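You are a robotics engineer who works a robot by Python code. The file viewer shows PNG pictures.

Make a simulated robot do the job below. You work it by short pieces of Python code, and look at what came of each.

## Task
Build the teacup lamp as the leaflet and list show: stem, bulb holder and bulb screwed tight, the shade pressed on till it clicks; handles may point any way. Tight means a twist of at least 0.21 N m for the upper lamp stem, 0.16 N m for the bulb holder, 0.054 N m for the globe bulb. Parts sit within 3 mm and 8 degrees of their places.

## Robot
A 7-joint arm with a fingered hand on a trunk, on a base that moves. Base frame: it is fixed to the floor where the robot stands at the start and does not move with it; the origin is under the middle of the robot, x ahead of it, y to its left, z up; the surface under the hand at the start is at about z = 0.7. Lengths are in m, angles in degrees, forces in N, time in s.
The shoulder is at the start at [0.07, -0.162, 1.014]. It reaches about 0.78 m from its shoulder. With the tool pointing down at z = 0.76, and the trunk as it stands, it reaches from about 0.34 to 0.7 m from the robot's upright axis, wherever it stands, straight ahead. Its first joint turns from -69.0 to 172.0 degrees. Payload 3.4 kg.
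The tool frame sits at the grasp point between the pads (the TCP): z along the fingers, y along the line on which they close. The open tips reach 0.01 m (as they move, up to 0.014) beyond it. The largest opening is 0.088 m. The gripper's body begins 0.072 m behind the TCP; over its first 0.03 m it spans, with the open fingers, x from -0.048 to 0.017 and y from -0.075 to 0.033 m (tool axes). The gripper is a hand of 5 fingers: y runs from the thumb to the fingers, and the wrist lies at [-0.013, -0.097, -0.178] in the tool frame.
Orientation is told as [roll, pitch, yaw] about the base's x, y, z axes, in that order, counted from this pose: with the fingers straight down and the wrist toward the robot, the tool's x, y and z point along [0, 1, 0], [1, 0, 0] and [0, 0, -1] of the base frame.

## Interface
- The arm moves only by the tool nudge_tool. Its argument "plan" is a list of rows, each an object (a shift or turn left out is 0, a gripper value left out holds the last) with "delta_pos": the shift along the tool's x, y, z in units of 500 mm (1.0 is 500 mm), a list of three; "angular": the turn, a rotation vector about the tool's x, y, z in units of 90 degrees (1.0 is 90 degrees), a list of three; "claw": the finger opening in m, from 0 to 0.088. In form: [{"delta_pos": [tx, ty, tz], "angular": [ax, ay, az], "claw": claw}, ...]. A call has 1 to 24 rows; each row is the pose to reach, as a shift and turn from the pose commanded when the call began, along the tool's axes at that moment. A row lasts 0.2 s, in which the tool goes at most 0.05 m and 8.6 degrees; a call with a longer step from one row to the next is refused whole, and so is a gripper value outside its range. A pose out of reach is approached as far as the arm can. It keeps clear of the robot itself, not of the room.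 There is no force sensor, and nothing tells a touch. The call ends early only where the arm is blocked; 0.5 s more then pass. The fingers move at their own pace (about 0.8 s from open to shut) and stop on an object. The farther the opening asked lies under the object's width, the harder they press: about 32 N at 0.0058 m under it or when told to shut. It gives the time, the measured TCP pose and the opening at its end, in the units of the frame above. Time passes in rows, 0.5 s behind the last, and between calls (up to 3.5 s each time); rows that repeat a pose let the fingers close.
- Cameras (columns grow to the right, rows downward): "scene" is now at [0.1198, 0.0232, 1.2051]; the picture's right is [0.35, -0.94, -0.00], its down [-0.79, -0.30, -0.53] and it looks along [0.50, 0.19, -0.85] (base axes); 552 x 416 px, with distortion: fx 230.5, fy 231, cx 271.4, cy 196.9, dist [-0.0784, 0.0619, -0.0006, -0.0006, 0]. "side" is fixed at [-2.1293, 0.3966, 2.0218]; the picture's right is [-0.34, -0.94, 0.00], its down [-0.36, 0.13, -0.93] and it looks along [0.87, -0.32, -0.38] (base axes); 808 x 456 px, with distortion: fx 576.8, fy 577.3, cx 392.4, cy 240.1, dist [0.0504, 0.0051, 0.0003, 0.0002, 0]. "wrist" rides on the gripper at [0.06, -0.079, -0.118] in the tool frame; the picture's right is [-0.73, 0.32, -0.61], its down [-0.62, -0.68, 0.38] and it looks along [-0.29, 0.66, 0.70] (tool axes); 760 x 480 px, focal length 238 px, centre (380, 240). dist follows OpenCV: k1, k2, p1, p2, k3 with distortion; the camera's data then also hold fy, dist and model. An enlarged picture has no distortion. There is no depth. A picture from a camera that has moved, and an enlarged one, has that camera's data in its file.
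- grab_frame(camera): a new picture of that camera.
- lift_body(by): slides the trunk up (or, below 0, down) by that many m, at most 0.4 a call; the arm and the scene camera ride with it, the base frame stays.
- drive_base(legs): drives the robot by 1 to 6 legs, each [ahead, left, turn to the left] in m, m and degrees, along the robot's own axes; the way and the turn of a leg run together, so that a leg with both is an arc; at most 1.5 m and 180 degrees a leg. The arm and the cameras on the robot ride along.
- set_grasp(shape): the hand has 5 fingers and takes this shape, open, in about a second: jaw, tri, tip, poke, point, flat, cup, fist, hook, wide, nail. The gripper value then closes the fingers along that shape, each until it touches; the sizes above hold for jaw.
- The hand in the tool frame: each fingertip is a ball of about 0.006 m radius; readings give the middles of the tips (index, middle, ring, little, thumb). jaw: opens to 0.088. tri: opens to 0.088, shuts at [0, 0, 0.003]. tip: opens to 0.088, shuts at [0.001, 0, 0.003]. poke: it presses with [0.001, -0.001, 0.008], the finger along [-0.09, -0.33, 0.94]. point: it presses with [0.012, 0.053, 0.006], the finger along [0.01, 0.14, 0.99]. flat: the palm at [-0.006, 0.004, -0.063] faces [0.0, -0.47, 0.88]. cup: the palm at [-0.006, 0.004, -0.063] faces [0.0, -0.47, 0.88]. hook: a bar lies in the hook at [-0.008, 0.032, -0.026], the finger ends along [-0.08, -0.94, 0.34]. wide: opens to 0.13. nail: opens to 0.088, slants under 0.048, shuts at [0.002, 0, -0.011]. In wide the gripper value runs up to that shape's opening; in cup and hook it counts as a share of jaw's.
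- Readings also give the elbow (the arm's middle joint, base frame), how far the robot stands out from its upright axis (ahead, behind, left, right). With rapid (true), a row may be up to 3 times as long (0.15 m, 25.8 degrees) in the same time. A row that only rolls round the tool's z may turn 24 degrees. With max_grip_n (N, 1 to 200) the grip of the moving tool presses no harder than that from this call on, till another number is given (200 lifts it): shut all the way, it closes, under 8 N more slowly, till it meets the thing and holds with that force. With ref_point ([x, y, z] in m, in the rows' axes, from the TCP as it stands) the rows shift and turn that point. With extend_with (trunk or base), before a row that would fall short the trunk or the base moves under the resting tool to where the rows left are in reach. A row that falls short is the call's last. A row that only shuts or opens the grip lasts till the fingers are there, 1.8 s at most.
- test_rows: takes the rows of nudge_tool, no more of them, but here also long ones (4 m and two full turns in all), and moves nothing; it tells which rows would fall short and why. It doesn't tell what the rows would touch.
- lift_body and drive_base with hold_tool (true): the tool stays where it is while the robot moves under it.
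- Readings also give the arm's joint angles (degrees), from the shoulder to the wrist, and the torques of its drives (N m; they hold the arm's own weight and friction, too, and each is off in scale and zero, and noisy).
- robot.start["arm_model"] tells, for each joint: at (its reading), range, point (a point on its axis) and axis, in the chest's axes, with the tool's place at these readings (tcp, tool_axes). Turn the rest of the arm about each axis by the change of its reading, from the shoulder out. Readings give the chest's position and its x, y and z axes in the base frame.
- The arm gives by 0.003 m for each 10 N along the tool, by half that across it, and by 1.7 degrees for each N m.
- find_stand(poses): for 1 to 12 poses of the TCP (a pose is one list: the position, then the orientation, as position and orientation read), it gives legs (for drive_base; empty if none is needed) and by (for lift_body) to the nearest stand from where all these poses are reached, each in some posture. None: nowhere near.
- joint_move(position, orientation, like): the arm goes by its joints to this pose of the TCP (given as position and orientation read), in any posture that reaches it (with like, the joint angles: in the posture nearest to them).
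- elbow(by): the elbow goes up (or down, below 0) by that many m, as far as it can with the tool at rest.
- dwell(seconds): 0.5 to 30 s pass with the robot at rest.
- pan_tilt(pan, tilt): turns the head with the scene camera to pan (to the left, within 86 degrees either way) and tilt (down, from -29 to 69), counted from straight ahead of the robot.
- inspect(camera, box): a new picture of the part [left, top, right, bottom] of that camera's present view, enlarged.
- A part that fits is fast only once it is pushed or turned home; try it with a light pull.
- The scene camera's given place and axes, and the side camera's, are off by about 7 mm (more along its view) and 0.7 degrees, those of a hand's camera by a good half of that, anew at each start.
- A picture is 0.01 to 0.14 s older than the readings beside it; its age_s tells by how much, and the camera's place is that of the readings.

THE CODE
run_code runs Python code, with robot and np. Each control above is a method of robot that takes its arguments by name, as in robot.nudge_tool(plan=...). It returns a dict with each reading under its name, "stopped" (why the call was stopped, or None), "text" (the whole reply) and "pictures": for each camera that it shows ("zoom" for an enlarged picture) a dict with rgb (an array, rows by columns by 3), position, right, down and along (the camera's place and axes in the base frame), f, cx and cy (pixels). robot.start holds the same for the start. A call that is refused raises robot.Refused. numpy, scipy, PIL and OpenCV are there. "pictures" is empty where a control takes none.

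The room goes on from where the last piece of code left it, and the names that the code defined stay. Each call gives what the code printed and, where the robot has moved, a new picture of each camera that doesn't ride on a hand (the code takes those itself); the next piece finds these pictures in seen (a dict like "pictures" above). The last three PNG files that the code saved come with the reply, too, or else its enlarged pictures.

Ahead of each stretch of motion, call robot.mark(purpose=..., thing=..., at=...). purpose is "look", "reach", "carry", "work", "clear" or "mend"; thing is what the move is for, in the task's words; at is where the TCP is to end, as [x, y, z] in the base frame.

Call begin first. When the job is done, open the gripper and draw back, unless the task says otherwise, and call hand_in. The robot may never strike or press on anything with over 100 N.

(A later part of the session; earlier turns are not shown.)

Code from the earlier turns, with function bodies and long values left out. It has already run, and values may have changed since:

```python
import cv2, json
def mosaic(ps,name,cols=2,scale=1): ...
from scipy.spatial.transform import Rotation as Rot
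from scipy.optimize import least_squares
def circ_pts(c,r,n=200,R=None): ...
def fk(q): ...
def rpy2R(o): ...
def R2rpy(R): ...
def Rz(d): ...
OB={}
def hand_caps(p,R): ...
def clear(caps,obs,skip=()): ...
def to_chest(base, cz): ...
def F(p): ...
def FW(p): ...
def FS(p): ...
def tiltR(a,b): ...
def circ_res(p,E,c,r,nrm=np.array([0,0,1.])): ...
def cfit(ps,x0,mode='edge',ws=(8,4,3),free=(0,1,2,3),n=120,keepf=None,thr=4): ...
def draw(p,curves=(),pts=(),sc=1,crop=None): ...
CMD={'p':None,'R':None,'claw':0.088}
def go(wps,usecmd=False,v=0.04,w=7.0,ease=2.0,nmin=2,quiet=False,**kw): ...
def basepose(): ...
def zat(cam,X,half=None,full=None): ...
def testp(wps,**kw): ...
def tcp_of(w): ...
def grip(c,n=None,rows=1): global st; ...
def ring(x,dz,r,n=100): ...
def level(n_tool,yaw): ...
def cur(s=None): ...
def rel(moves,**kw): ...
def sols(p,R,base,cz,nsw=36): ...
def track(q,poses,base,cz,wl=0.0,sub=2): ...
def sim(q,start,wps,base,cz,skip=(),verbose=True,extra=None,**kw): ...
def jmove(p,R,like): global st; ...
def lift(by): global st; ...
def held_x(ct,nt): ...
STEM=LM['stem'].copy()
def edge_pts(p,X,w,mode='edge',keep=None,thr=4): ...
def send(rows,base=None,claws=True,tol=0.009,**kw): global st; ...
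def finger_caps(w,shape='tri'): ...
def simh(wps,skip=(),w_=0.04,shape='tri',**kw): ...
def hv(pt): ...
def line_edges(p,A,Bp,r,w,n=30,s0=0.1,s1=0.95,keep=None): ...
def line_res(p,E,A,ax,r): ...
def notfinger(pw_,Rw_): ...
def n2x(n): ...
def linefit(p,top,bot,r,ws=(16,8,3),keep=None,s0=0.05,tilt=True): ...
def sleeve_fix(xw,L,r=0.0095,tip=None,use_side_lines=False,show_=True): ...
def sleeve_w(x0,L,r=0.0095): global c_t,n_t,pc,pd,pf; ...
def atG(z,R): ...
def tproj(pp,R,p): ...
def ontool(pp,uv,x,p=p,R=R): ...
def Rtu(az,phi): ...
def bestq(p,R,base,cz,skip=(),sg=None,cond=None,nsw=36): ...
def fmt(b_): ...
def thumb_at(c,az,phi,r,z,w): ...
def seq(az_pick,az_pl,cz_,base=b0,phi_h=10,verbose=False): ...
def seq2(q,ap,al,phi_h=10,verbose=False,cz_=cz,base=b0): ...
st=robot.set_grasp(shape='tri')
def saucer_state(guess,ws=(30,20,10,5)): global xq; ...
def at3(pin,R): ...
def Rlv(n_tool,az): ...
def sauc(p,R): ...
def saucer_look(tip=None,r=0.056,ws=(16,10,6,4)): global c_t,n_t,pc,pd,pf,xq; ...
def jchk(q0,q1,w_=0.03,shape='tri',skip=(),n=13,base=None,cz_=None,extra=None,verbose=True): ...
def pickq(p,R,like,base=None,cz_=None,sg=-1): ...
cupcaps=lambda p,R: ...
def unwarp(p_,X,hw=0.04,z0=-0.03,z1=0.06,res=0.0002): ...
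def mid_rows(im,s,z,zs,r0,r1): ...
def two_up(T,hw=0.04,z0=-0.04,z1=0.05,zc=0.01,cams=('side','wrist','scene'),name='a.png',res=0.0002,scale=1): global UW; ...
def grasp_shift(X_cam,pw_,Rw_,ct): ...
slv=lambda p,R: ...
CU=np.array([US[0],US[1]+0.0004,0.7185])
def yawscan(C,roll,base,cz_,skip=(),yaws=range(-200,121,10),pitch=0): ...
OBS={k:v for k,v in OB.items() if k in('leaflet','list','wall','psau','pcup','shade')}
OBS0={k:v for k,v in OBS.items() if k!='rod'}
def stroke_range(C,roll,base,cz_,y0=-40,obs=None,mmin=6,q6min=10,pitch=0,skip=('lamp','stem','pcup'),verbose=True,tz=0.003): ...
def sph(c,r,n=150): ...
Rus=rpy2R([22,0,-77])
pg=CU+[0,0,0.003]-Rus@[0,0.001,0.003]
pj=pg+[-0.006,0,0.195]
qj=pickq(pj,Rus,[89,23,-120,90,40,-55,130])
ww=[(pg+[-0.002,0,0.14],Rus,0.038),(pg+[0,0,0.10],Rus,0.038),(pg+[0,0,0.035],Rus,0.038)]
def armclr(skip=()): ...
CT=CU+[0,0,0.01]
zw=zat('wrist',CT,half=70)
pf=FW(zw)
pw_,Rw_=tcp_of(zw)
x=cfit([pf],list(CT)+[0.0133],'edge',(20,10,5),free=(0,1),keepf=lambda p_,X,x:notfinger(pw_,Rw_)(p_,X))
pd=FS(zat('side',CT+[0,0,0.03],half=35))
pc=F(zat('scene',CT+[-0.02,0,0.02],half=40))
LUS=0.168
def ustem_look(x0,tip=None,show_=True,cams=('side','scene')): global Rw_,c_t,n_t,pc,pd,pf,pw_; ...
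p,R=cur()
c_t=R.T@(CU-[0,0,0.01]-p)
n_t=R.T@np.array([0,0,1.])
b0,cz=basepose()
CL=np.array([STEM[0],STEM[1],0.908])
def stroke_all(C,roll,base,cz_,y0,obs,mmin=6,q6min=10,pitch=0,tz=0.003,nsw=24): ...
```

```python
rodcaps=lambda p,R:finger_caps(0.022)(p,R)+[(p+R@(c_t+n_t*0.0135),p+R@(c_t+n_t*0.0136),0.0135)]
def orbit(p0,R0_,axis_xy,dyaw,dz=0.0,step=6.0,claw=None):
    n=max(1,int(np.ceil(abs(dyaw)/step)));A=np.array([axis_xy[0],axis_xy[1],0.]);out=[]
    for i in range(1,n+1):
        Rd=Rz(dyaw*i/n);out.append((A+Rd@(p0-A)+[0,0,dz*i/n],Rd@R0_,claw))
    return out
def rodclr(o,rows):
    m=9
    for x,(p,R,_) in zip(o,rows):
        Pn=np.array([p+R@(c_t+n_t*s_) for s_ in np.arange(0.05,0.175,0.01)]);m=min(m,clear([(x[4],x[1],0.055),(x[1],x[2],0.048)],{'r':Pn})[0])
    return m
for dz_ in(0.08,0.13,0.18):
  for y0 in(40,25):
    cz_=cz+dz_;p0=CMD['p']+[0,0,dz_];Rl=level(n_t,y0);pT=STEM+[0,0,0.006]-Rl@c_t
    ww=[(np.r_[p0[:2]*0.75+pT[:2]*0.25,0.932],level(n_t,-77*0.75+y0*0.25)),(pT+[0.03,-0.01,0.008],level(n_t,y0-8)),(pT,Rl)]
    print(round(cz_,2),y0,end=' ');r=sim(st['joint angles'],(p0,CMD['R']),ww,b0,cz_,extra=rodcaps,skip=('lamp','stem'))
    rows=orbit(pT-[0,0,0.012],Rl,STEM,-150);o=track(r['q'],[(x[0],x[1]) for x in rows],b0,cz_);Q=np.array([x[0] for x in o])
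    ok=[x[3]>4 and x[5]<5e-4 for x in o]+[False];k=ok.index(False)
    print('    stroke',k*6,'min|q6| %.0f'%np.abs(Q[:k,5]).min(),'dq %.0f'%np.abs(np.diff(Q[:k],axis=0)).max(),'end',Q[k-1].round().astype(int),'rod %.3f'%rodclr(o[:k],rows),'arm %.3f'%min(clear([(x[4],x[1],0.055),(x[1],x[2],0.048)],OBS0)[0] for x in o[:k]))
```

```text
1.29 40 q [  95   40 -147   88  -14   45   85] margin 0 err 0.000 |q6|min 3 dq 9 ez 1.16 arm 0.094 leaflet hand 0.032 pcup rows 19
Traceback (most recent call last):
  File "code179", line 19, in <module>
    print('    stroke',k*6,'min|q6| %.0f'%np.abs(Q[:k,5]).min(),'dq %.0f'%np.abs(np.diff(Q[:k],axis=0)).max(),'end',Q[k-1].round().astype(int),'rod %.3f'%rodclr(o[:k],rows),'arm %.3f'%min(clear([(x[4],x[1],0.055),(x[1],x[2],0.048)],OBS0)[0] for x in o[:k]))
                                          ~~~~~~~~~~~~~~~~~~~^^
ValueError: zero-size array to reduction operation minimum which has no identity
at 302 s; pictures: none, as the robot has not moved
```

```python
for dz_ in(0.0,0.08,0.13,0.18):
  for y0 in(30,15,0):
    cz_=cz+dz_;p0=CMD['p']+[0,0,dz_];Rl=level(n_t,y0);pT=STEM+[0,0,0.006]-Rl@c_t
    ww=[(np.r_[p0[:2]*0.75+pT[:2]*0.25,0.932],level(n_t,-77*0.75+y0*0.25)),(pT+[0.03,-0.01,0.008],level(n_t,y0-8)),(pT,Rl)]
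    print(round(cz_,2),y0,end=' ');r=sim(st['joint angles'],(p0,CMD['R']),ww,b0,cz_,extra=rodcaps,skip=('lamp','stem'))
    rows=orbit(pT-[0,0,0.012],Rl,STEM,-180);o=track(r['q'],[(x[0],x[1]) for x in rows],b0,cz_);Q=np.array([r['q']]+[x[0] for x in o])
    ok=[x[5]<5e-4 and np.abs(Q[i+1]-Q[i]).max()<15 for i,x in enumerate(o)]+[False];k=ok.index(False)
    if k: print('    stroke',k*6,'margins',[int(x[3]) for x in o[:k:2]],'end',Q[k].round().astype(int),'rod %.3f'%rodclr(o[:k],rows),'arm %.3f'%min(clear([(x[4],x[1],0.055),(x[1],x[2],0.048)],OBS0)[0] for x in o[:k]))
```

```text
1.21 30 q [ 108   51 -145  102  -24   42  105] margin 0 err 0.025 |q6|min 2 dq 34 ez 1.08 arm 0.053 pcup hand 0.015 s4 rows 19
    stroke 30 margins [1, 0, 0] end [ 109   62 -147  115  -41   18  138] rod 0.078 arm 0.067
1.21 15 q [ 110   57 -146  108  -29   31  118] margin 0 err 0.043 |q6|min 4 dq 66 ez 1.08 arm 0.054 pcup hand 0.015 s4 rows 17
    stroke 18 margins [0, 0] end [ 109   63 -147  116  -48   15  146] rod 0.078 arm 0.068
1.21 0 q [ 108   65 -142  116  128  -21  -32] margin 0 err 0.000 |q6|min 7 dq 57 ez 1.08 arm 0.053 pcup hand 0.015 s4 rows 16
    stroke 6 margins [1] end [ 108   65 -146  118  122  -14  -23] rod 0.078 arm 0.079
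1.29 30 q [  95   44 -147   92  -12   38   89] margin 0 err 0.000 |q6|min 1 dq 10 ez 1.16 arm 0.084 leaflet hand 0.032 pcup rows 18
    stroke 114 margins [0, 0, 0, 5, 16, 23, 19, 15, 13, 0] end [  52   58 -104  131   -1  -80  137] rod 0.078 arm 0.067
1.29 15 q [  96   50 -147   99  -10   26   95] margin 0 err 0.000 |q6|min 2 dq 11 ez 1.16 arm 0.078 leaflet hand 0.032 pcup rows 16
    stroke 96 margins [0, 1, 7, 18, 22, 18, 15, 10] end [  53   59 -106  131   -2  -77  135] rod 0.078 arm 0.068
1.29 0 q [  96   55 -147  106   -6   12   99] margin 0 err 0.000 |q6|min 0 dq 11 ez 1.16 arm 0.084 leaflet hand 0.032 pcup rows 14
    stroke 84 margins [2, 9, 21, 21, 17, 14, 7] end [  53   57 -106  131   -1  -80  138] rod 0.078 arm 0.080
1.34 30 q [  84   43 -140   84  -14   38   87] margin 7 err 0.000 |q6|min 2 dq 7 ez 1.20 arm 0.084 leaflet hand 0.032 pcup rows 18
    stroke 120 margins [8, 9, 11, 17, 28, 32, 28, 25, 19, 6] end [ 34  53 -90 122  -7 -80 136] rod 0.078 arm 0.067
1.34 15 q [  83   49 -138   91  -12   26   93] margin 9 err 0.000 |q6|min 1 dq 8 ez 1.20 arm 0.078 leaflet hand 0.032 pcup rows 16
    stroke 102 margins [11, 13, 20, 30, 31, 27, 24, 16, 3] end [ 37  54 -93 122  -7 -78 136] rod 0.078 arm 0.068
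1.34 0 q [  80   55 -135   98  -12   13   99] margin 12 err 0.000 |q6|min 2 dq 10 ez 1.21 arm 0.084 leaflet hand 0.032 pcup rows 14
    stroke 90 margins [16, 21, 30, 30, 26, 23, 12, 0] end [ 40  52 -97 122  -6 -81 140] rod 0.078 arm 0.080
1.39 30 q [  69   42 -126   73  -23   42   88] margin 21 err 0.000 |q6|min 2 dq 6 ez 1.25 arm 0.084 leaflet hand 0.032 pcup rows 18
    stroke 132 margins [22, 23, 25, 30, 39, 42, 38, 35, 26, 14, 2] end [  9  40 -61 110 -16 -81 128] rod 0.078 arm 0.067
1.39 15 q [  67   48 -123   80  -23   30   96] margin 24 err 0.000 |q6|min 2 dq 6 ez 1.25 arm 0.078 leaflet hand 0.032 pcup rows 16
    stroke 114 margins [26, 28, 33, 40, 41, 38, 34, 22, 10, 0] end [ 21  45 -78 110 -12 -81 137] rod 0.078 arm 0.068
1.39 0 q [  63   53 -119   88  -24   17  105] margin 24 err 0.000 |q6|min 1 dq 6 ez 1.25 arm 0.084 leaflet hand 0.032 pcup rows 14
    stroke 96 margins [31, 34, 40, 40, 37, 30, 18, 7] end [ 28  46 -87 111 -11 -79 140] rod 0.078 arm 0.080
at 302 s; pictures: none, as the robot has not moved
```

```python
for dz_ in(0.19,0.225):
  for y0 in(50,70,90,110):
    cz_=cz+dz_;p0=CMD['p']+[0,0,dz_];Rl=level(n_t,y0);pT=STEM+[0,0,0.006]-Rl@c_t
    ww=[(np.r_[p0[:2]*0.6+pT[:2]*0.4,0.935],level(n_t,-77*0.6+y0*0.4)),(pT+[0.03,-0.01,0.008],level(n_t,y0-12)),(pT,Rl)]
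    print(round(cz_,2),y0,end=' ');r=sim(st['joint angles'],(p0,CMD['R']),ww,b0,cz_,extra=rodcaps,skip=('lamp','stem'))
    rows=orbit(pT-[0,0,0.012],Rl,STEM,-240);o=track(r['q'],[(x[0],x[1]) for x in rows],b0,cz_);Q=np.array([r['q']]+[x[0] for x in o])
    ok=[x[5]<5e-4 and np.abs(Q[i+1]-Q[i]).max()<15 for i,x in enumerate(o)]+[False];k=ok.index(False)
    if k: print('    stroke',k*6,'margins',[int(x[3]) for x in o[:k:2]],'end',Q[k].round().astype(int),'rod %.3f'%rodclr(o[:k],rows),'arm %.3f'%min(clear([(x[4],x[1],0.055),(x[1],x[2],0.048)],OBS0)[0] for x in o[:k]))
```

```text
1.4 50 q [  68   33 -128   60  -27   56   78] margin 19 err 0.000 |q6|min 0 dq 6 ez 1.26 arm 0.108 leaflet hand 0.032 pcup rows 21
    stroke 204 margins [19, 21, 22, 24, 28, 35, 46, 43, 40, 36, 24, 12, 2, 0, 0, 0, 0] end [ -4 -20   0  92 -63 -81 115] rod 0.075 arm 0.067
1.4 70 q [  69   24 -133   53  -30   67   68] margin 14 err 0.000 |q6|min 2 dq 7 ez 1.26 arm 0.109 wall hand 0.032 pcup rows 24
    stroke 174 margins [15, 16, 17, 19, 20, 23, 29, 38, 46, 42, 39, 32, 20, 9, 0] end [  9  38 -61 107 -17 -81 129] rod 0.066 arm 0.067
1.4 90 q [  70   17 -138   49  -35   73   58] margin 5 err 0.000 |q6|min 0 dq 7 ez 1.26 arm 0.109 wall hand 0.032 pcup rows 26
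    stroke 240 margins [8, 11, 13, 14, 16, 17, 19, 23, 31, 43, 45, 41, 38, 29, 17, 6, 0, 0, 0, 0] end [ -6 -17  -3  93 -59 -81 114] rod 0.056 arm 0.067
1.4 110 q [  73   10 -147   51  -38   74   48] margin 0 err 0.018 |q6|min 1 dq 8 ez 1.24 arm 0.108 wall hand 0.032 pcup rows 29
    stroke 240 margins [0, 0, 0, 1, 1, 1, 2, 3, 7, 15, 31, 48, 43, 40, 37, 29, 20, 11, 3, 0] end [-10   2 -19 101 -43 -81 109] rod 0.053 arm 0.067
1.43 50 q [  60   29 -121   48  -31   61   76] margin 20 err 0.000 |q6|min 2 dq 7 ez 1.28 arm 0.108 leaflet hand 0.032 pcup rows 21
    stroke 210 margins [22, 29, 31, 33, 36, 43, 53, 52, 48, 42, 31, 20, 10, 1, 0, 0, 0, 0] end [  0 -19   2  80 -63 -81 127] rod 0.073 arm 0.067
1.43 70 q [  61   20 -127   38  -33   72   64] margin 9 err 0.000 |q6|min 1 dq 7 ez 1.27 arm 0.109 wall hand 0.032 pcup rows 24
    stroke 234 margins [10, 17, 25, 26, 28, 31, 36, 45, 55, 51, 47, 39, 28, 18, 8, 0, 0, 0, 0, 0] end [  2 -22   6  78 -66 -81 129] rod 0.059 arm 0.067
1.43 90 q [  63   10 -147   33  -24   76   49] margin 0 err 0.023 |q6|min 2 dq 32 ez 1.25 arm 0.108 wall hand 0.032 pcup rows 26
    stroke 108 margins [0, 0, 0, 0, 0, 1, 3, 8, 22] end [  50   50 -112   82   45    6   43] rod 0.045 arm 0.067
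1.43 110 q [  64    6 -147   35  -36   78   43] margin 0 err 0.043 |q6|min 3 dq 17 ez 1.24 arm 0.108 wall hand 0.032 pcup rows 29
at 302 s; pictures: none, as the robot has not moved
```

```python
lift(0.2)
xa=ustem_look(held_x(c_t,n_t),show_=False)
Y0=68;p0=CMD['p'];Rl=level(n_t,Y0);pT=STEM+[0,0,0.007]-Rl@c_t
ww=[(np.r_[p0[:2]*0.6+pT[:2]*0.4,0.94],level(n_t,-77*0.6+Y0*0.4)),(pT+[0.03,-0.01,0.008],level(n_t,Y0-14)),(pT,Rl)]
r=sim(st['joint angles'],(CMD['p'],CMD['R']),ww,*basepose(),extra=rodcaps,skip=('lamp','stem'),w=8);testp(ww,w=8)
```

```text
t 304.6 pos [0.7299, 0.4096, 0.9476] rpy [22.2, 0.1, -77.0] w 0.0211 q [65.6, 13.2, -115.8, 61.2, 23.4, -42.3, 132.9] elbow [0.4263, 0.4886, 1.2698] chest z 1.4087 stopped None
all: foot [0.7319 0.4091 0.9336] tilt [ 1.9 -3.6] foot-tip [249.4 -81.7  33.4] (0.42, 227)
c_t [-0.0029 -0.      0.0122] n_t [ 0.3132  0.0181 -0.9495] [[0.0076, 0.0177, 0.0032], [-0.0079, 0.0167, 0.0025], [-0.0001, -0.0158, 0.0019]] 0.0211
q [  68   26 -132   54  -30   64   67] margin 15 err 0.000 |q6|min 0 dq 7 ez 1.27 arm 0.109 wall hand 0.032 pcup rows 21
every row is in reach
fingertips at the last pose, as now bent (base frame): [[0.482, 0.509, 0.92], [0.497, 0.504, 0.915], [0.517, 0.472, 0.966], [0.526, 0.467, 0.966], [0.477, 0.476, 0.918]]
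at 305 s; pictures: scene, side, 1332_zoom.png, 1334_zoom.png, 1336_zoom.png
```

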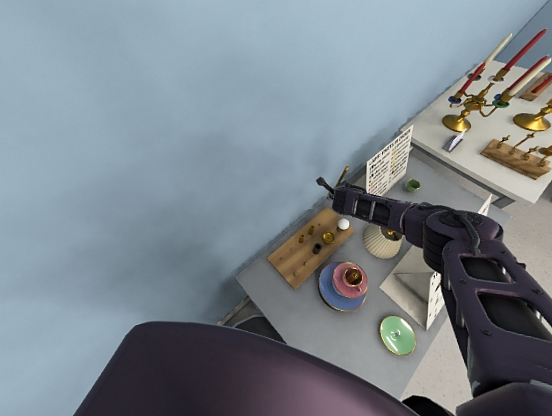

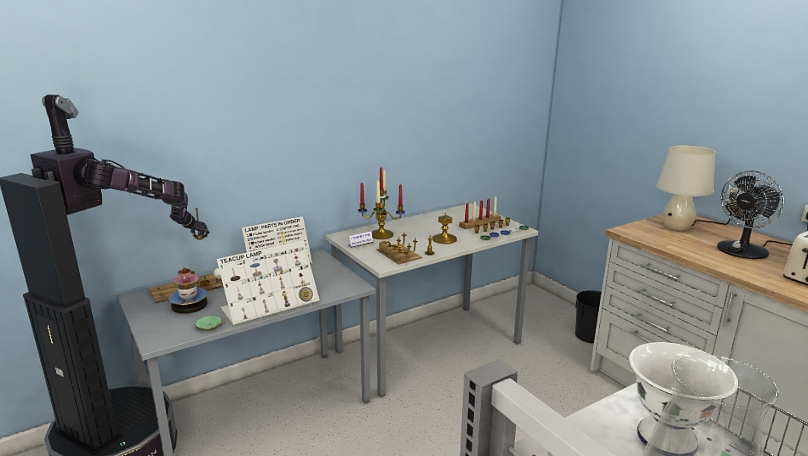

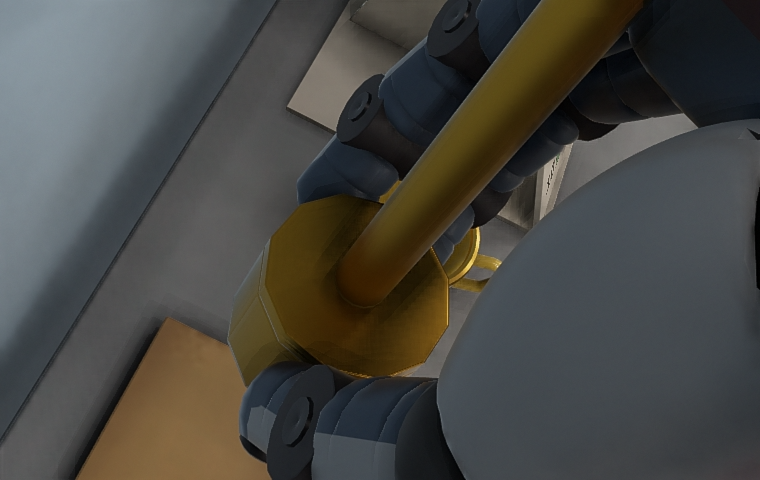

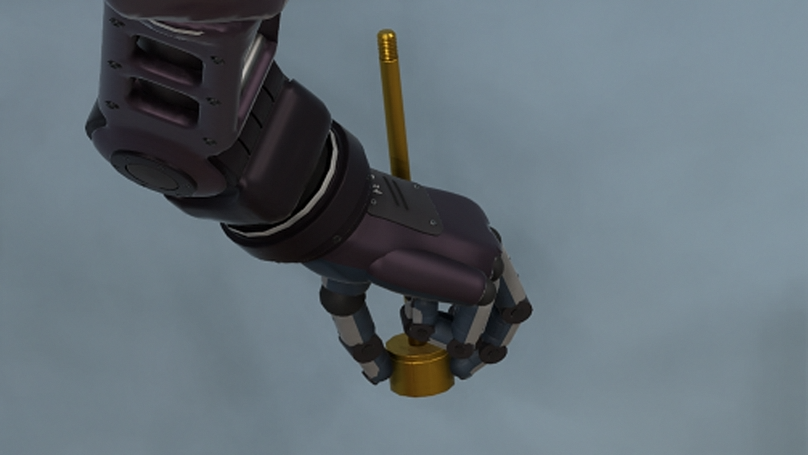

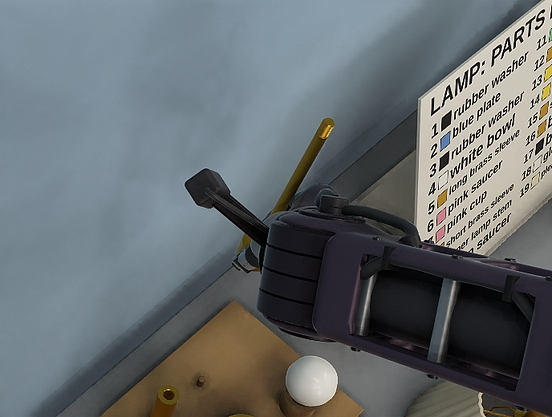

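```python
n_t=np.array([0.30,0.018,-0.954]);Rl=level(n_t,Y0);pT=STEM+[0,0,0.007]-Rl@c_t
ww=[(np.r_[p0[:2]*0.6+pT[:2]*0.4,0.94],level(n_t,-77*0.6+Y0*0.4)),(pT+[0.03,-0.01,0.008],level(n_t,Y0-14)),(pT,Rl)]
go(ww,usecmd=True,w=8)
xa=ustem_look(held_x(c_t,n_t))
two_up(STEM,name='b.png',zc=0.015,z0=-0.03,z1=0.05,hw=0.025,res=0.000125)
```

```text
t 309.3 pos [0.4833, 0.4915, 0.9205] rpy [17.7, -1.1, 68.0] w 0.021 q [66.0, 28.1, -124.4, 56.0, -38.3, 63.8, 71.1] elbow [0.3547, 0.4544, 1.2803] chest z 1.4118 stopped None
  rows 21 err mm [0.6 1.3 0.8] deg [ 0.18  0.21 -0.03]
all: foot [0.4822 0.492  0.9092] tilt [0.6 0.5] foot-tip [-0.3  1.1  9. ] (0.58, 324)
c_t [-0.0016 -0.0008  0.0113] n_t [ 0.2933  0.0134 -0.9559] [[0.0077, 0.0152, 0.0022], [-0.0079, 0.0167, 0.0025], [-0.0001, -0.0158, 0.0019]] 0.021
side l [ 0.04 -1.  ] elev 23.2
wrist l [ 0.79 -0.62] elev 62.3
scene l [-1.   -0.08] elev 65.8
at 309 s; pictures: scene, side, a.png, b.png
```

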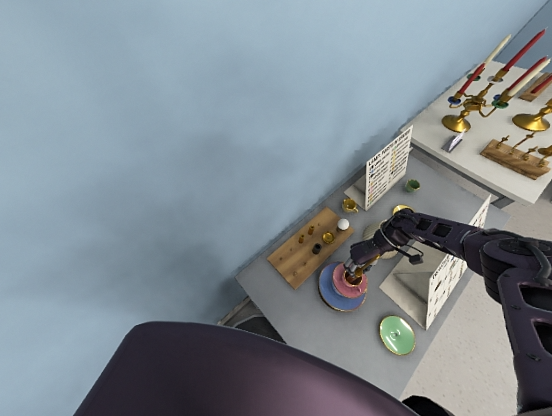

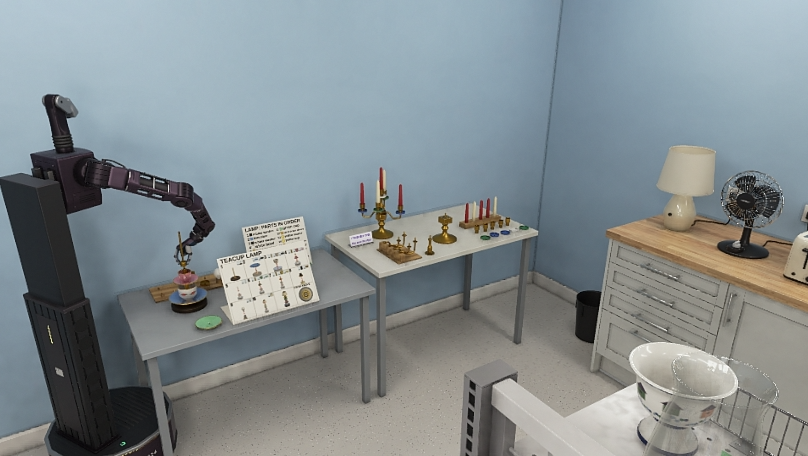

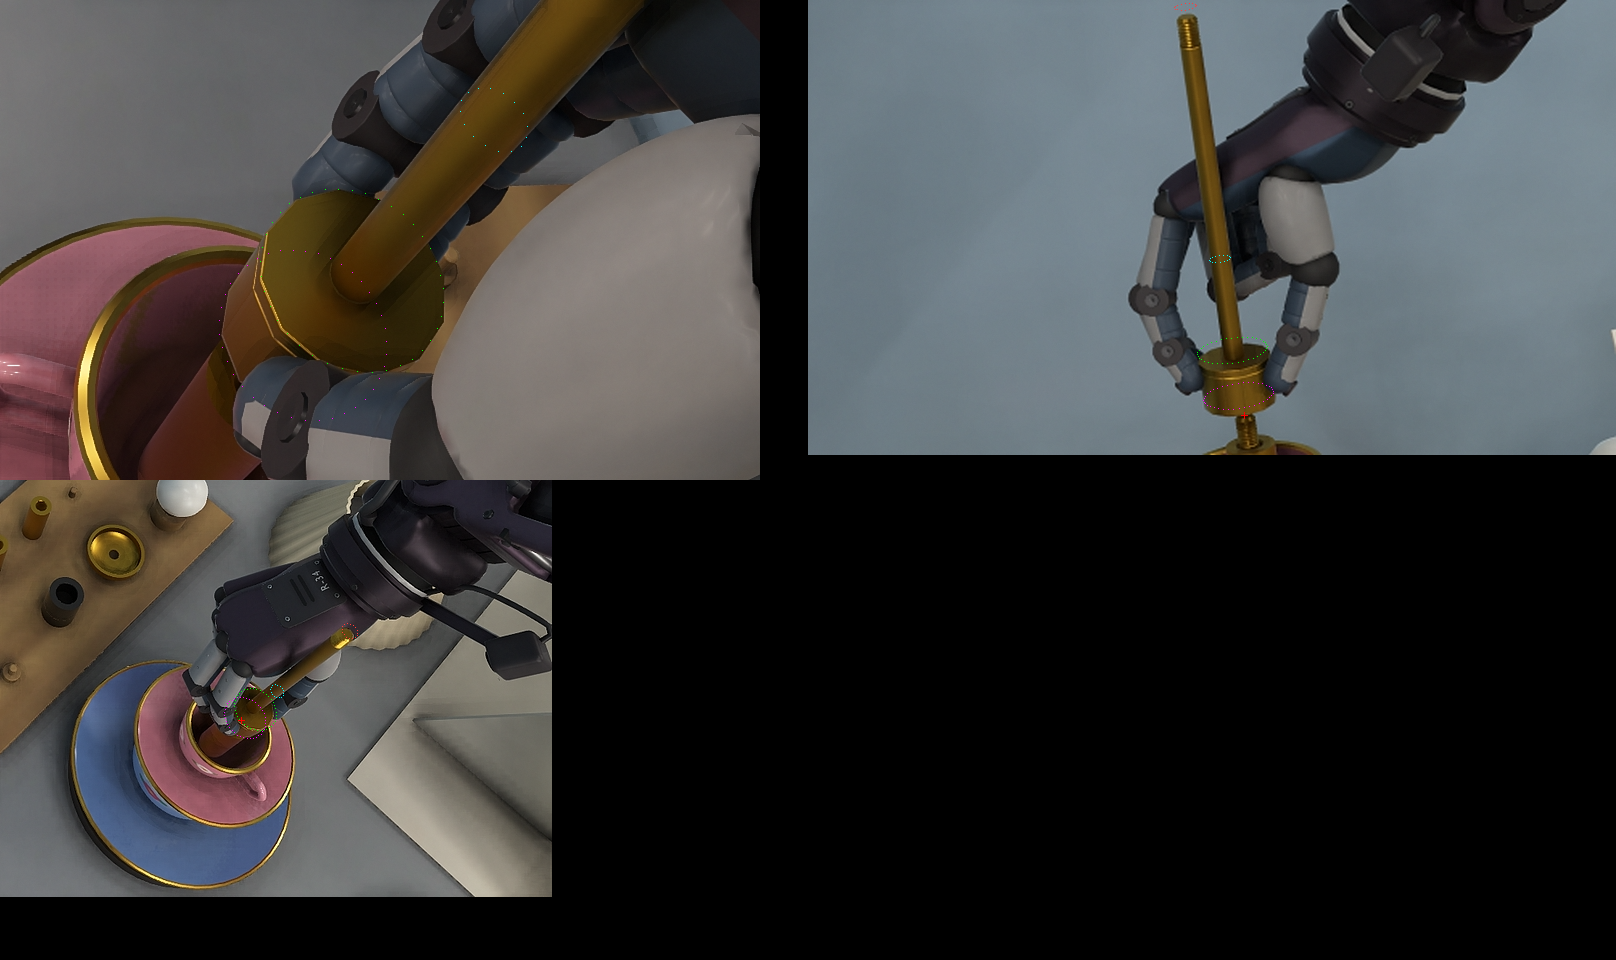

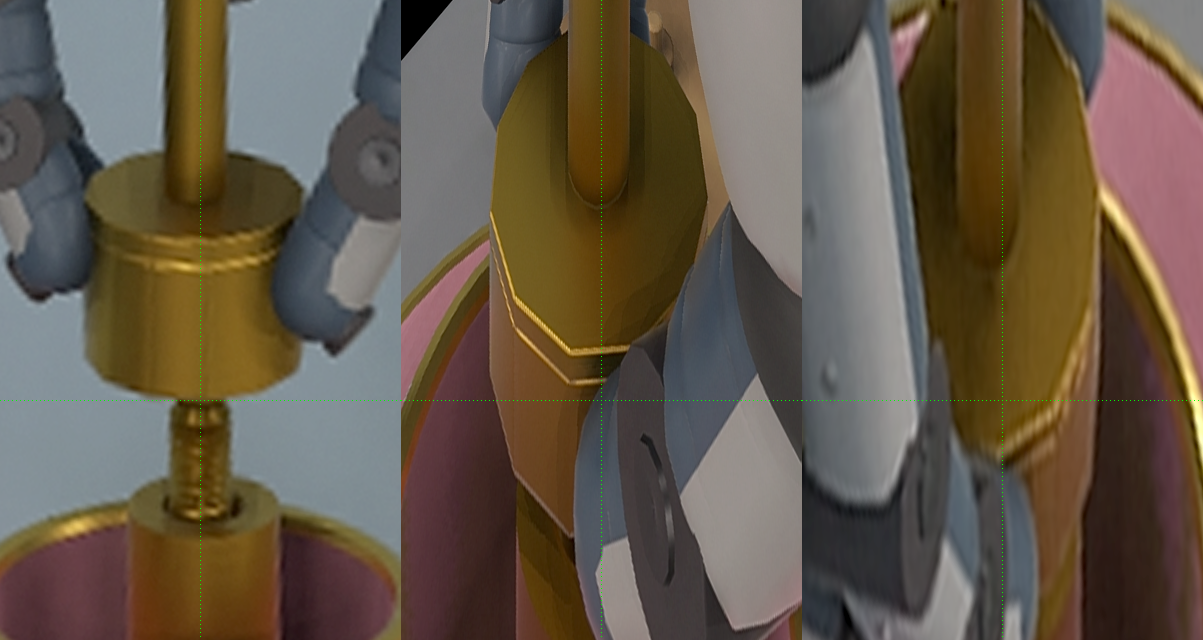

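```python
def scene_bias():
    pc=F(zat('scene',np.array([STEM[0],STEM[1],0.85]),half=30));nf=notfinger(*cur())
    x=cfit([pc],[0.4825,0.4900,0.8364,0.056],'gold2',(10,6,4),free=(0,1),keepf=lambda p_,X,x:nf(p_,X));print('saucer seen at',((x[:2]-[0.4825,0.49])*1e3).round(1),cfit.err);return x[:2]-[0.4825,0.49],pc
bias,pc=scene_bias()
F0=np.array([STEM[0],STEM[1],0.906])
print('rod in scene',linefit(pc,F0+[0,0,0.11],F0+[0,0,0.035],0.004,ws=(8,4,2)))
pd=FS(zat('side',F0+[0,0,0.07],half=36));print('rod in side',linefit(pd,F0+[0,0,0.15],F0+[0,0,0.035],0.004,ws=(6,3,2)))
```

```text
saucer seen at [-0.3  0.3] (0.16018564616372932, 50)
rod in scene (array([-0.001 , -0.0015]), array([-0.9966, -0.0822,  0.    ]), (0.05, 60))
rod in side (array([ 0.0005, -0.0005]), array([ 0.0369, -0.9993,  0.    ]), (0.22, 60))
at 309 s; pictures: 1358_zoom.png, 1361_zoom.png
```

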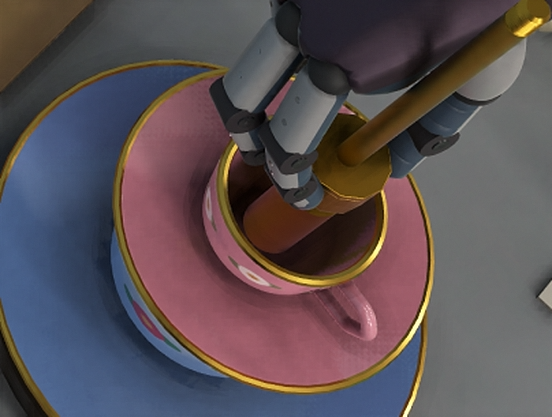

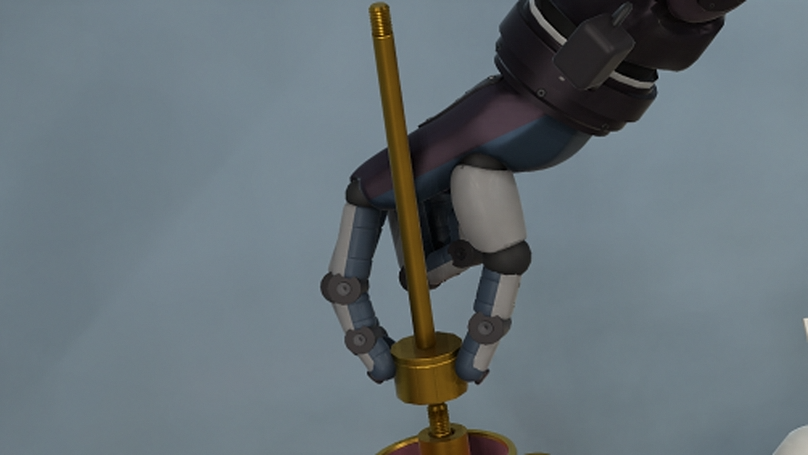

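```python
def rodtop(T=None):
    """height of the upper stem's tip, from the side camera"""
    g=np.array([STEM[0],STEM[1],rodtop.z]);p_=FS(zat('side',g,half=14));im,s,z,l=unwarp(p_,g,0.012,-0.035,0.02,0.0001)
    rb=im[...,0].astype('f4')-im[...,2];m=cv2.GaussianBlur(rb,(0,0),2)>0
    rows=np.where(m.sum(1)>20)[0];zt=z[rows[0]];c=[s[m[i]].mean() for i in rows[60:200:10]]
    rodtop.z=g[2]+zt-0.0013;print('rod tip z %.4f side offset %.1f mm'%(rodtop.z,np.mean(c)*1e3));return rodtop.z
rodtop.z=1.074;z_a=rodtop()
tq0=np.array(st['joint torques']);print(tq0)
rel([[-0.0014,-0.0008,-0.003],[-0.0014,-0.0008,-0.0105]],v=0.004)
print(st['joint torques'],st['fingertips']);rodtop.z-=0.008;z_b=rodtop();print('moved',(z_b-z_a)*1e3)
two_up(STEM,name='b.png',zc=0.015,z0=-0.03,z1=0.05,hw=0.025,res=0.000125)
```

```text
rod tip z 1.0733 side offset 0.5 mm
[14.19 -0.05  2.77 -1.46  0.62  0.58  0.22]
t 310.6 pos [0.4825, 0.4883, 0.9104] rpy [17.9, -1.2, 67.8] w 0.021 q [64.0, 26.8, -123.9, 52.3, -37.9, 64.7, 69.4] elbow [0.3552, 0.4623, 1.2714] chest z 1.4118 stopped None
  rows 5 err mm [ 0.6 -0.1  0.9] deg [ 0.35  0.26 -0.18]
[14.34, -0.46, 2.63, -1.3, 0.52, 0.44, 0.27] [[0.0077, 0.0152, 0.0022], [-0.0079, 0.0167, 0.0025], [-0.0203, -0.0043, -0.0551], [-0.0307, -0.0047, -0.0598], [0.0015, -0.0157, 0.0017]]
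rod tip z 1.0626 side offset 1.6 mm
moved -10.699999999999932
side l [ 0.04 -1.  ] elev 23.2
wrist l [ 0.78 -0.63] elev 59.7
scene l [-1.   -0.08] elev 65.8
at 311 s; pictures: scene, side, b.png
```

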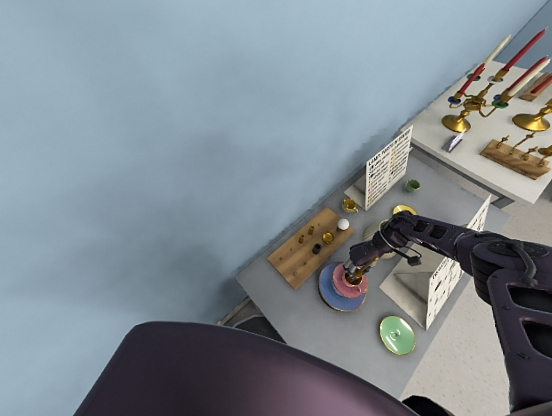

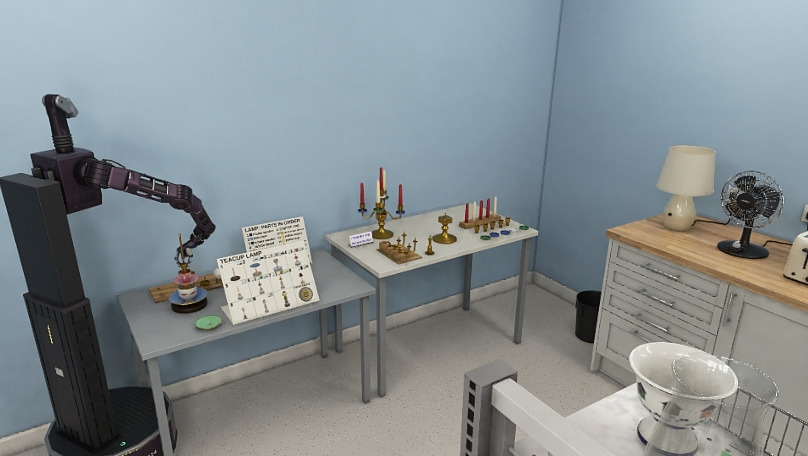

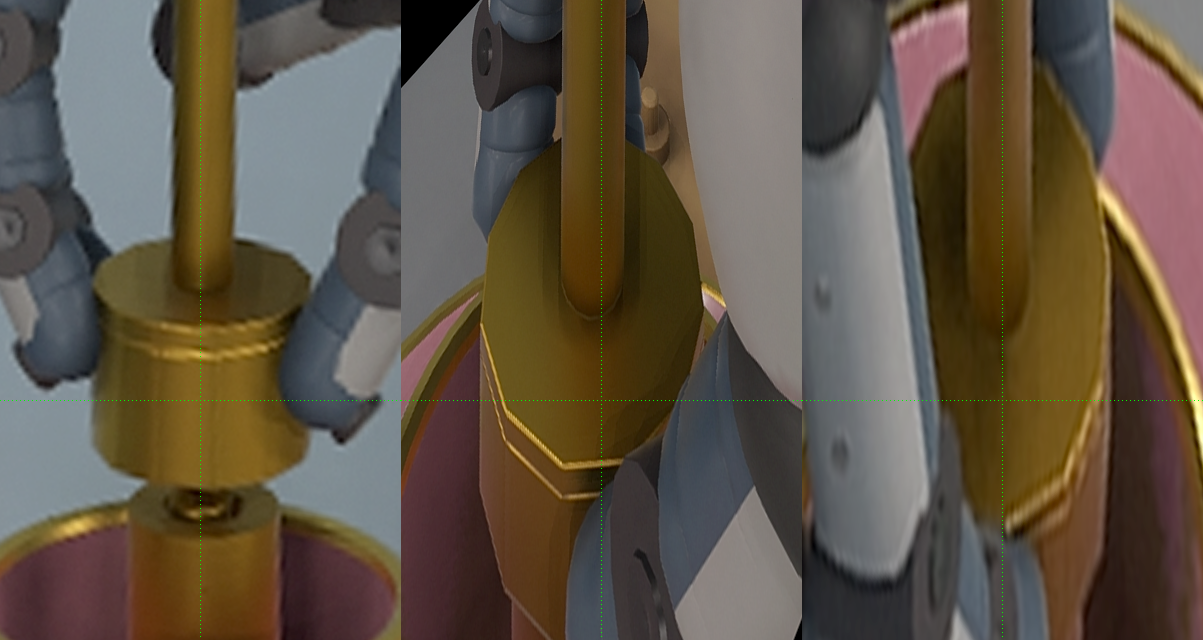

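```python
robot.mark(purpose='work',thing='upper lamp stem',at=[float(STEM[0]),float(STEM[1]),0.902])
rel([[0,0,-0.0065]],v=0.004,ease=1.0)
print(st['joint torques'],st['fingertips']);rodtop.z-=0.004;z_c=rodtop();print('moved',(z_c-z_b)*1e3)
two_up(STEM,name='b.png',zc=0.015,z0=-0.03,z1=0.05,hw=0.025,res=0.000125)
```

```text
t 311.5 pos [0.4822, 0.4901, 0.9066] rpy [17.7, -1.1, 67.9] w 0.0211 q [63.2, 26.2, -123.6, 50.6, -37.7, 65.2, 68.6] elbow [0.3582, 0.4652, 1.268] chest z 1.4115 stopped None
  rows 3 err mm [-0.2  0.3  3.5] deg [ 0.18  0.19 -0.1 ]
[11.59, -0.33, 1.55, -1.88, 0.06, -0.12, 0.07] [[0.0077, 0.0152, 0.0022], [-0.0079, 0.0167, 0.0025], [-0.0203, -0.0043, -0.0551], [-0.0307, -0.0047, -0.0598], [0.0015, -0.0157, 0.0017]]
rod tip z 1.0595 side offset 0.1 mm
moved -3.0999999999998806
side l [ 0.04 -1.  ] elev 23.2
wrist l [ 0.78 -0.63] elev 58.5
scene l [-1.   -0.08] elev 65.8
at 311 s; pictures: scene, side, b.png
```

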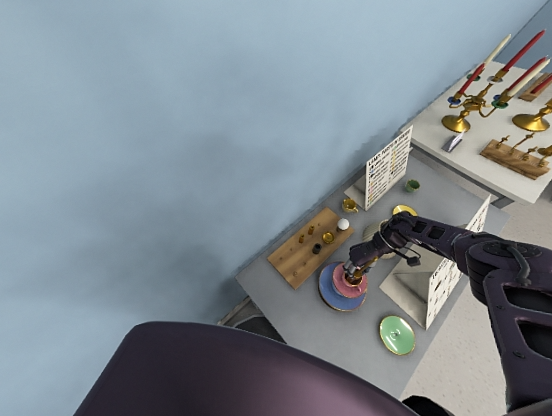

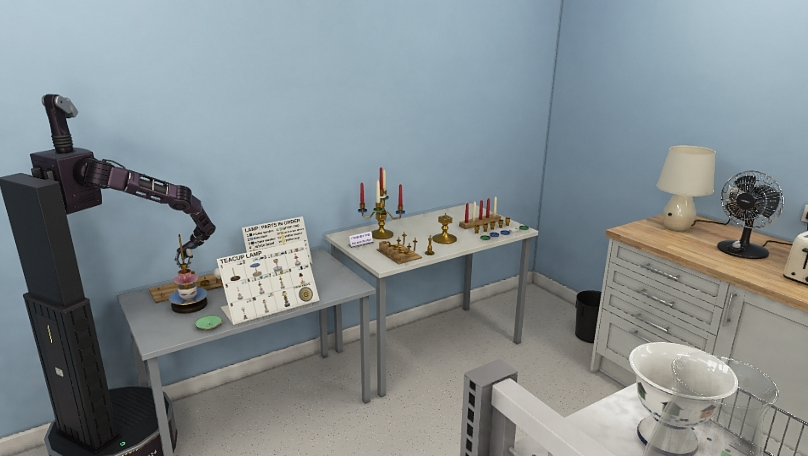

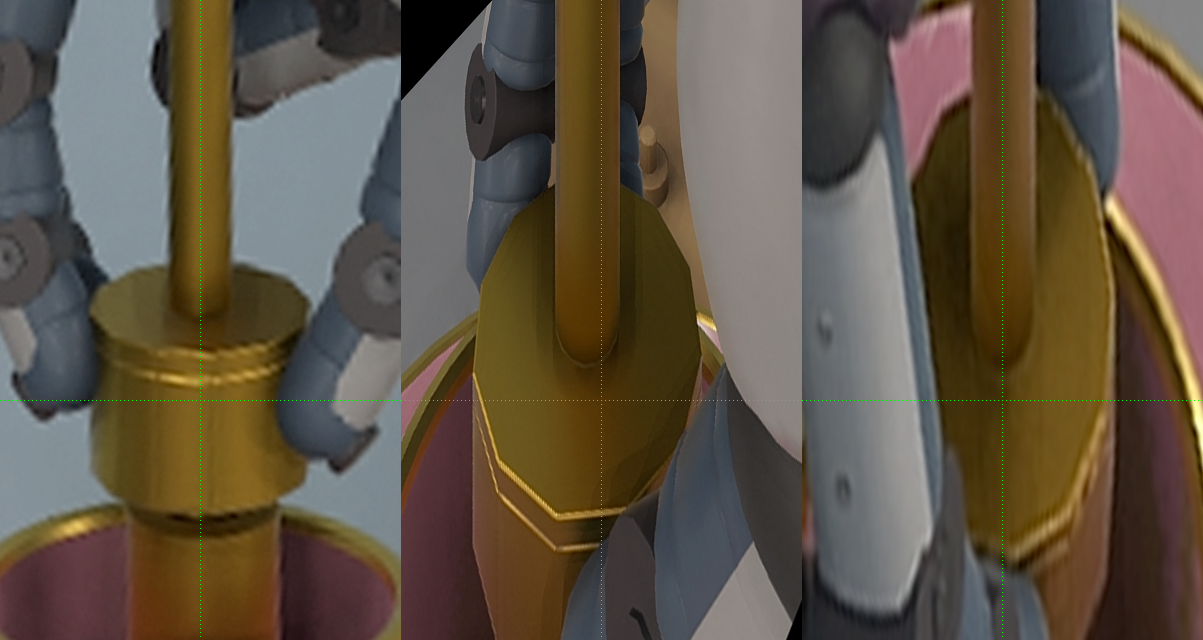

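```python
def orbit_rows(p0,R0_,axis_xy,dyaw,dz=0.0,wmax=7.8,ease=2.0,claw=None,center_shift=(0,0)):
    n=int(np.ceil(abs(dyaw)/wmax+ease));Tm=n-ease;A=np.array([axis_xy[0],axis_xy[1],0.]);out=[]
    for t in range(1,n+1):
        s=np.clip((t-np.linspace(0,ease,21))/Tm,0,1).mean();Rd=Rz(dyaw*s)
        out.append((A+Rd@(p0-A)+np.array([center_shift[0],center_shift[1],dz])*s,Rd@R0_,claw))
    return out
def turn(dyaw,axis,dz=0.0,claw=None,wmax=7.8,**kw):
    rows=orbit_rows(CMD['p'],CMD['R'],axis,dyaw,dz,wmax,claw=claw)
    o=track(st['joint angles'],[(x[0],x[1]) for x in rows],*basepose());m=min(x[3] for x in o);e=max(x[5] for x in o)
    if e>1e-3 or m<2: print('turn not run: margin',m,'err',e);return False
    send(rows,(CMD['p'],CMD['R']),claws=claw is not None,**kw);p,R=cur()
    print('t',st['time'],'yaw %.0f'%R2rpy(R)[2],'err mm',((p-CMD['p'])*1e3).round(1),'deg',np.degrees(Rot.from_matrix(R@CMD['R'].T).as_rotvec()).round(2),'q',np.round(st['joint angles']).astype(int),'tq',st['joint torques'],'w',st['grip_width']);return True
def lamp_look(name='a.png',zc=0.83):
    global pd,pc
    pd=FS(zat('side',np.array([STEM[0],STEM[1],zc]),half=50));pc=F(zat('scene',np.array([STEM[0],STEM[1],0.80]),half=34));zw=zat('wrist',np.array([STEM[0],STEM[1],0.91]),half=90)
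    cv=[circ_pts(np.array([0.483,0.491,0.7505]),0.0845),circ_pts(np.array([0.4825,0.49,0.8364]),0.056)]
    mosaic([draw(pd,cv),draw(pc,cv),zw],name)
turn(-70,STEM)
z_d=rodtop();print('moved',(z_d-z_c)*1e3,st['fingertips']);lamp_look()
```

```text
t 313.9 yaw -2 err mm [ 0.4 -0.9  2.6] deg [ 0.08 -0.35  0.31] q [  56   51 -115   84  -20   12   97] tq [8.15, 2.16, 2.31, 0.23, 0.12, -0.12, 0.14] w 0.0216
rod tip z 1.0593 side offset 0.1 mm
moved -0.19999999999997797 [[0.0072, 0.0152, 0.003], [-0.0058, 0.0177, 0.0029], [-0.0203, -0.0043, -0.0551], [-0.0307, -0.0047, -0.0598], [-0.0004, -0.0171, 0.0023]]
at 314 s; pictures: scene, side, a.png
```

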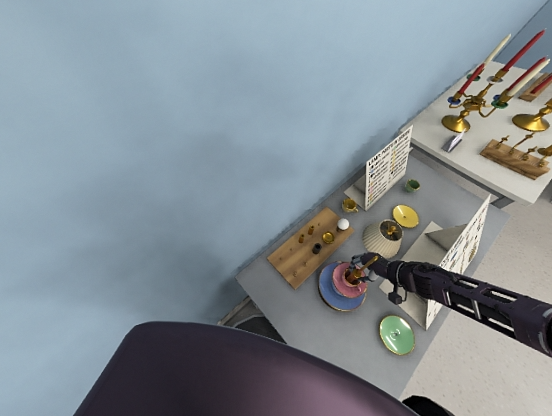

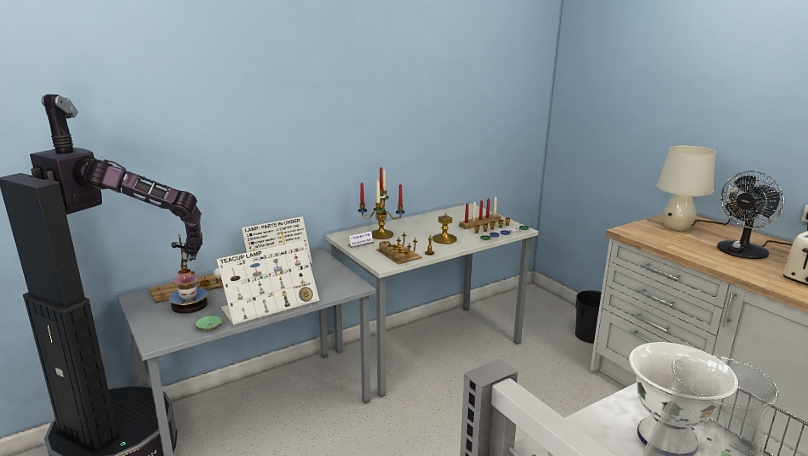

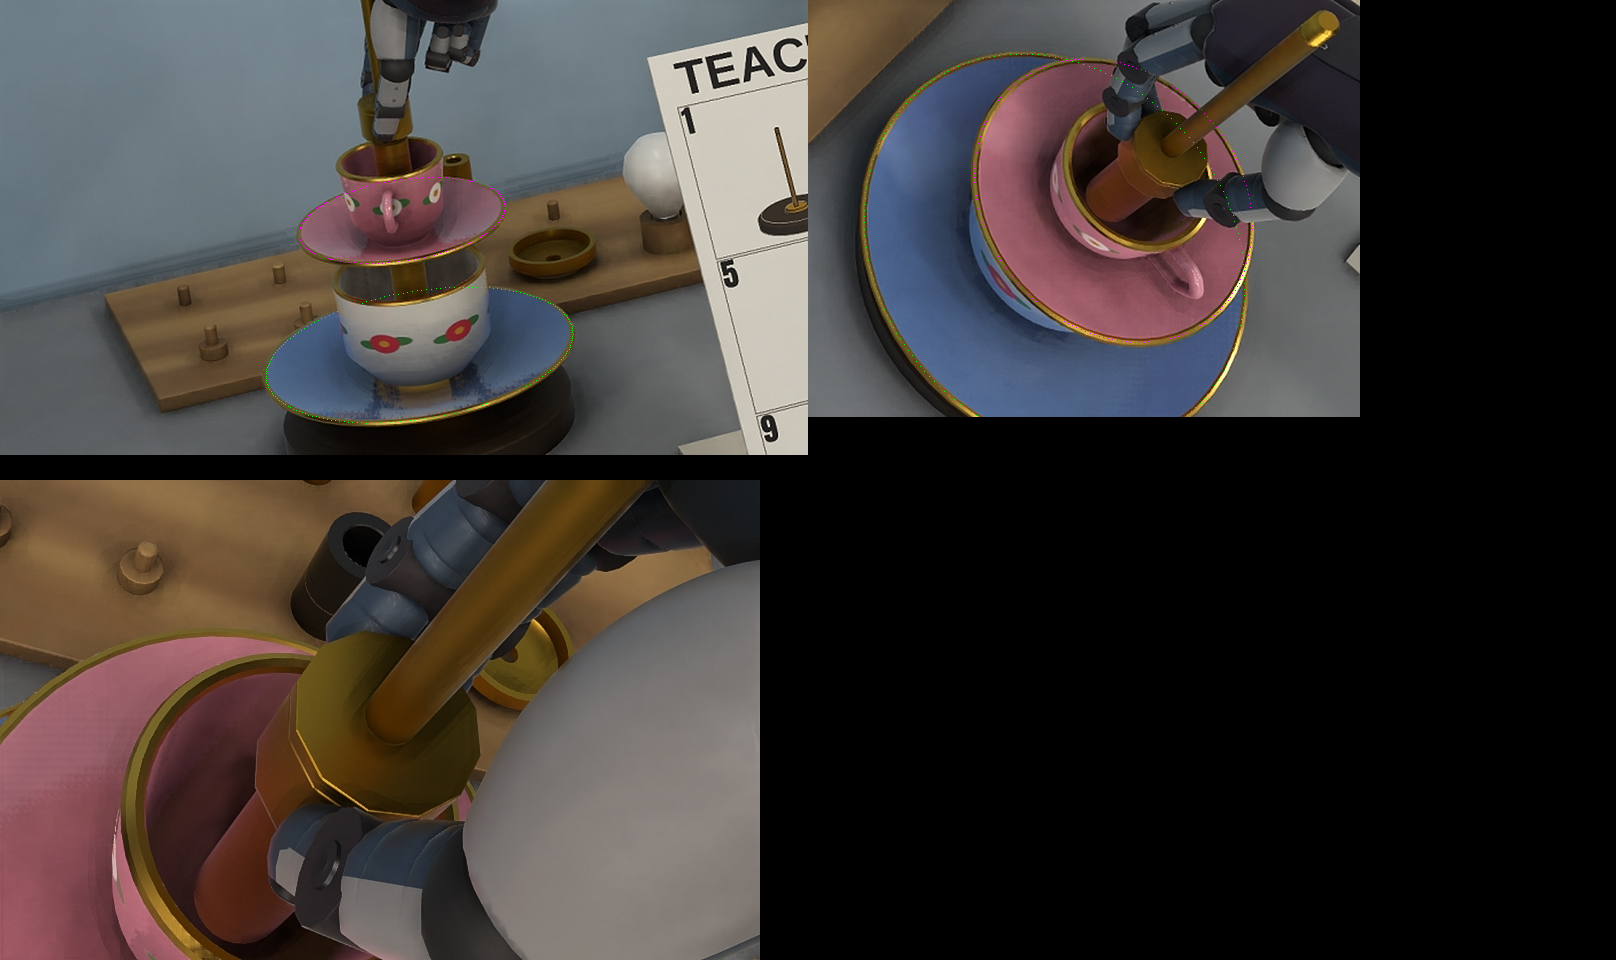

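```python
turn(-78,STEM)
z_e=rodtop();print('moved',(z_e-z_c)*1e3,st['fingertips']);lamp_look();print(st['text'])
```

```text
t 316.8 yaw -80 err mm [-0.9 -1.   2.1] deg [-0.05 -0.08  0.3 ] q [ 23  48 -83 106 -14 -64 126] tq [3.97, 2.22, 1.76, 1.81, 0.26, 0.33, 0.14] w 0.0218
rod tip z 1.0780 side offset -4.3 mm
moved 18.49999999999996 [[0.0072, 0.0152, 0.003], [-0.0058, 0.0177, 0.0029], [-0.0203, -0.0043, -0.0551], [-0.0307, -0.0047, -0.0598], [0.0008, -0.0166, 0.0024]]
time: 316.8
position: [0.481, 0.4909, 0.9051]
orientation: [17.5, -1.0, -79.7]
grip_width: 0.0218
shape: tri
fingertips: [[0.0072, 0.0152, 0.003], [-0.0058, 0.0177, 0.0029], [-0.0203, -0.0043, -0.0551], [-0.0307, -0.0047, -0.0598], [0.0008, -0.0166, 0.0024]]
joint angles: [23.4, 48.2, -82.6, 106.1, -14.0, -63.5, 126.4]
joint torques: [3.97, 2.22, 1.76, 1.81, 0.26, 0.33, 0.14]
elbow: [0.1839, 0.52, 1.203]
joints allow a turn about the tool's z of: [20.0, -60.0]
trunk travel left (down, up): [-0.895, 0.045]
robot x, y, heading: [0.3577, 0.8864, -49.3]
stands out: [0.417, 0.261, 0.261, 0.442]
chest position: [0.3597, 0.8837, 1.4109]
chest axes: [[0.6496, -0.7602, 0.0], [0.7602, 0.6496, 0.0018], [-0.0013, -0.0012, 1.0]]
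head pan, tilt: [20.6, 57.7]
at 317 s; pictures: scene, side, a.png
```

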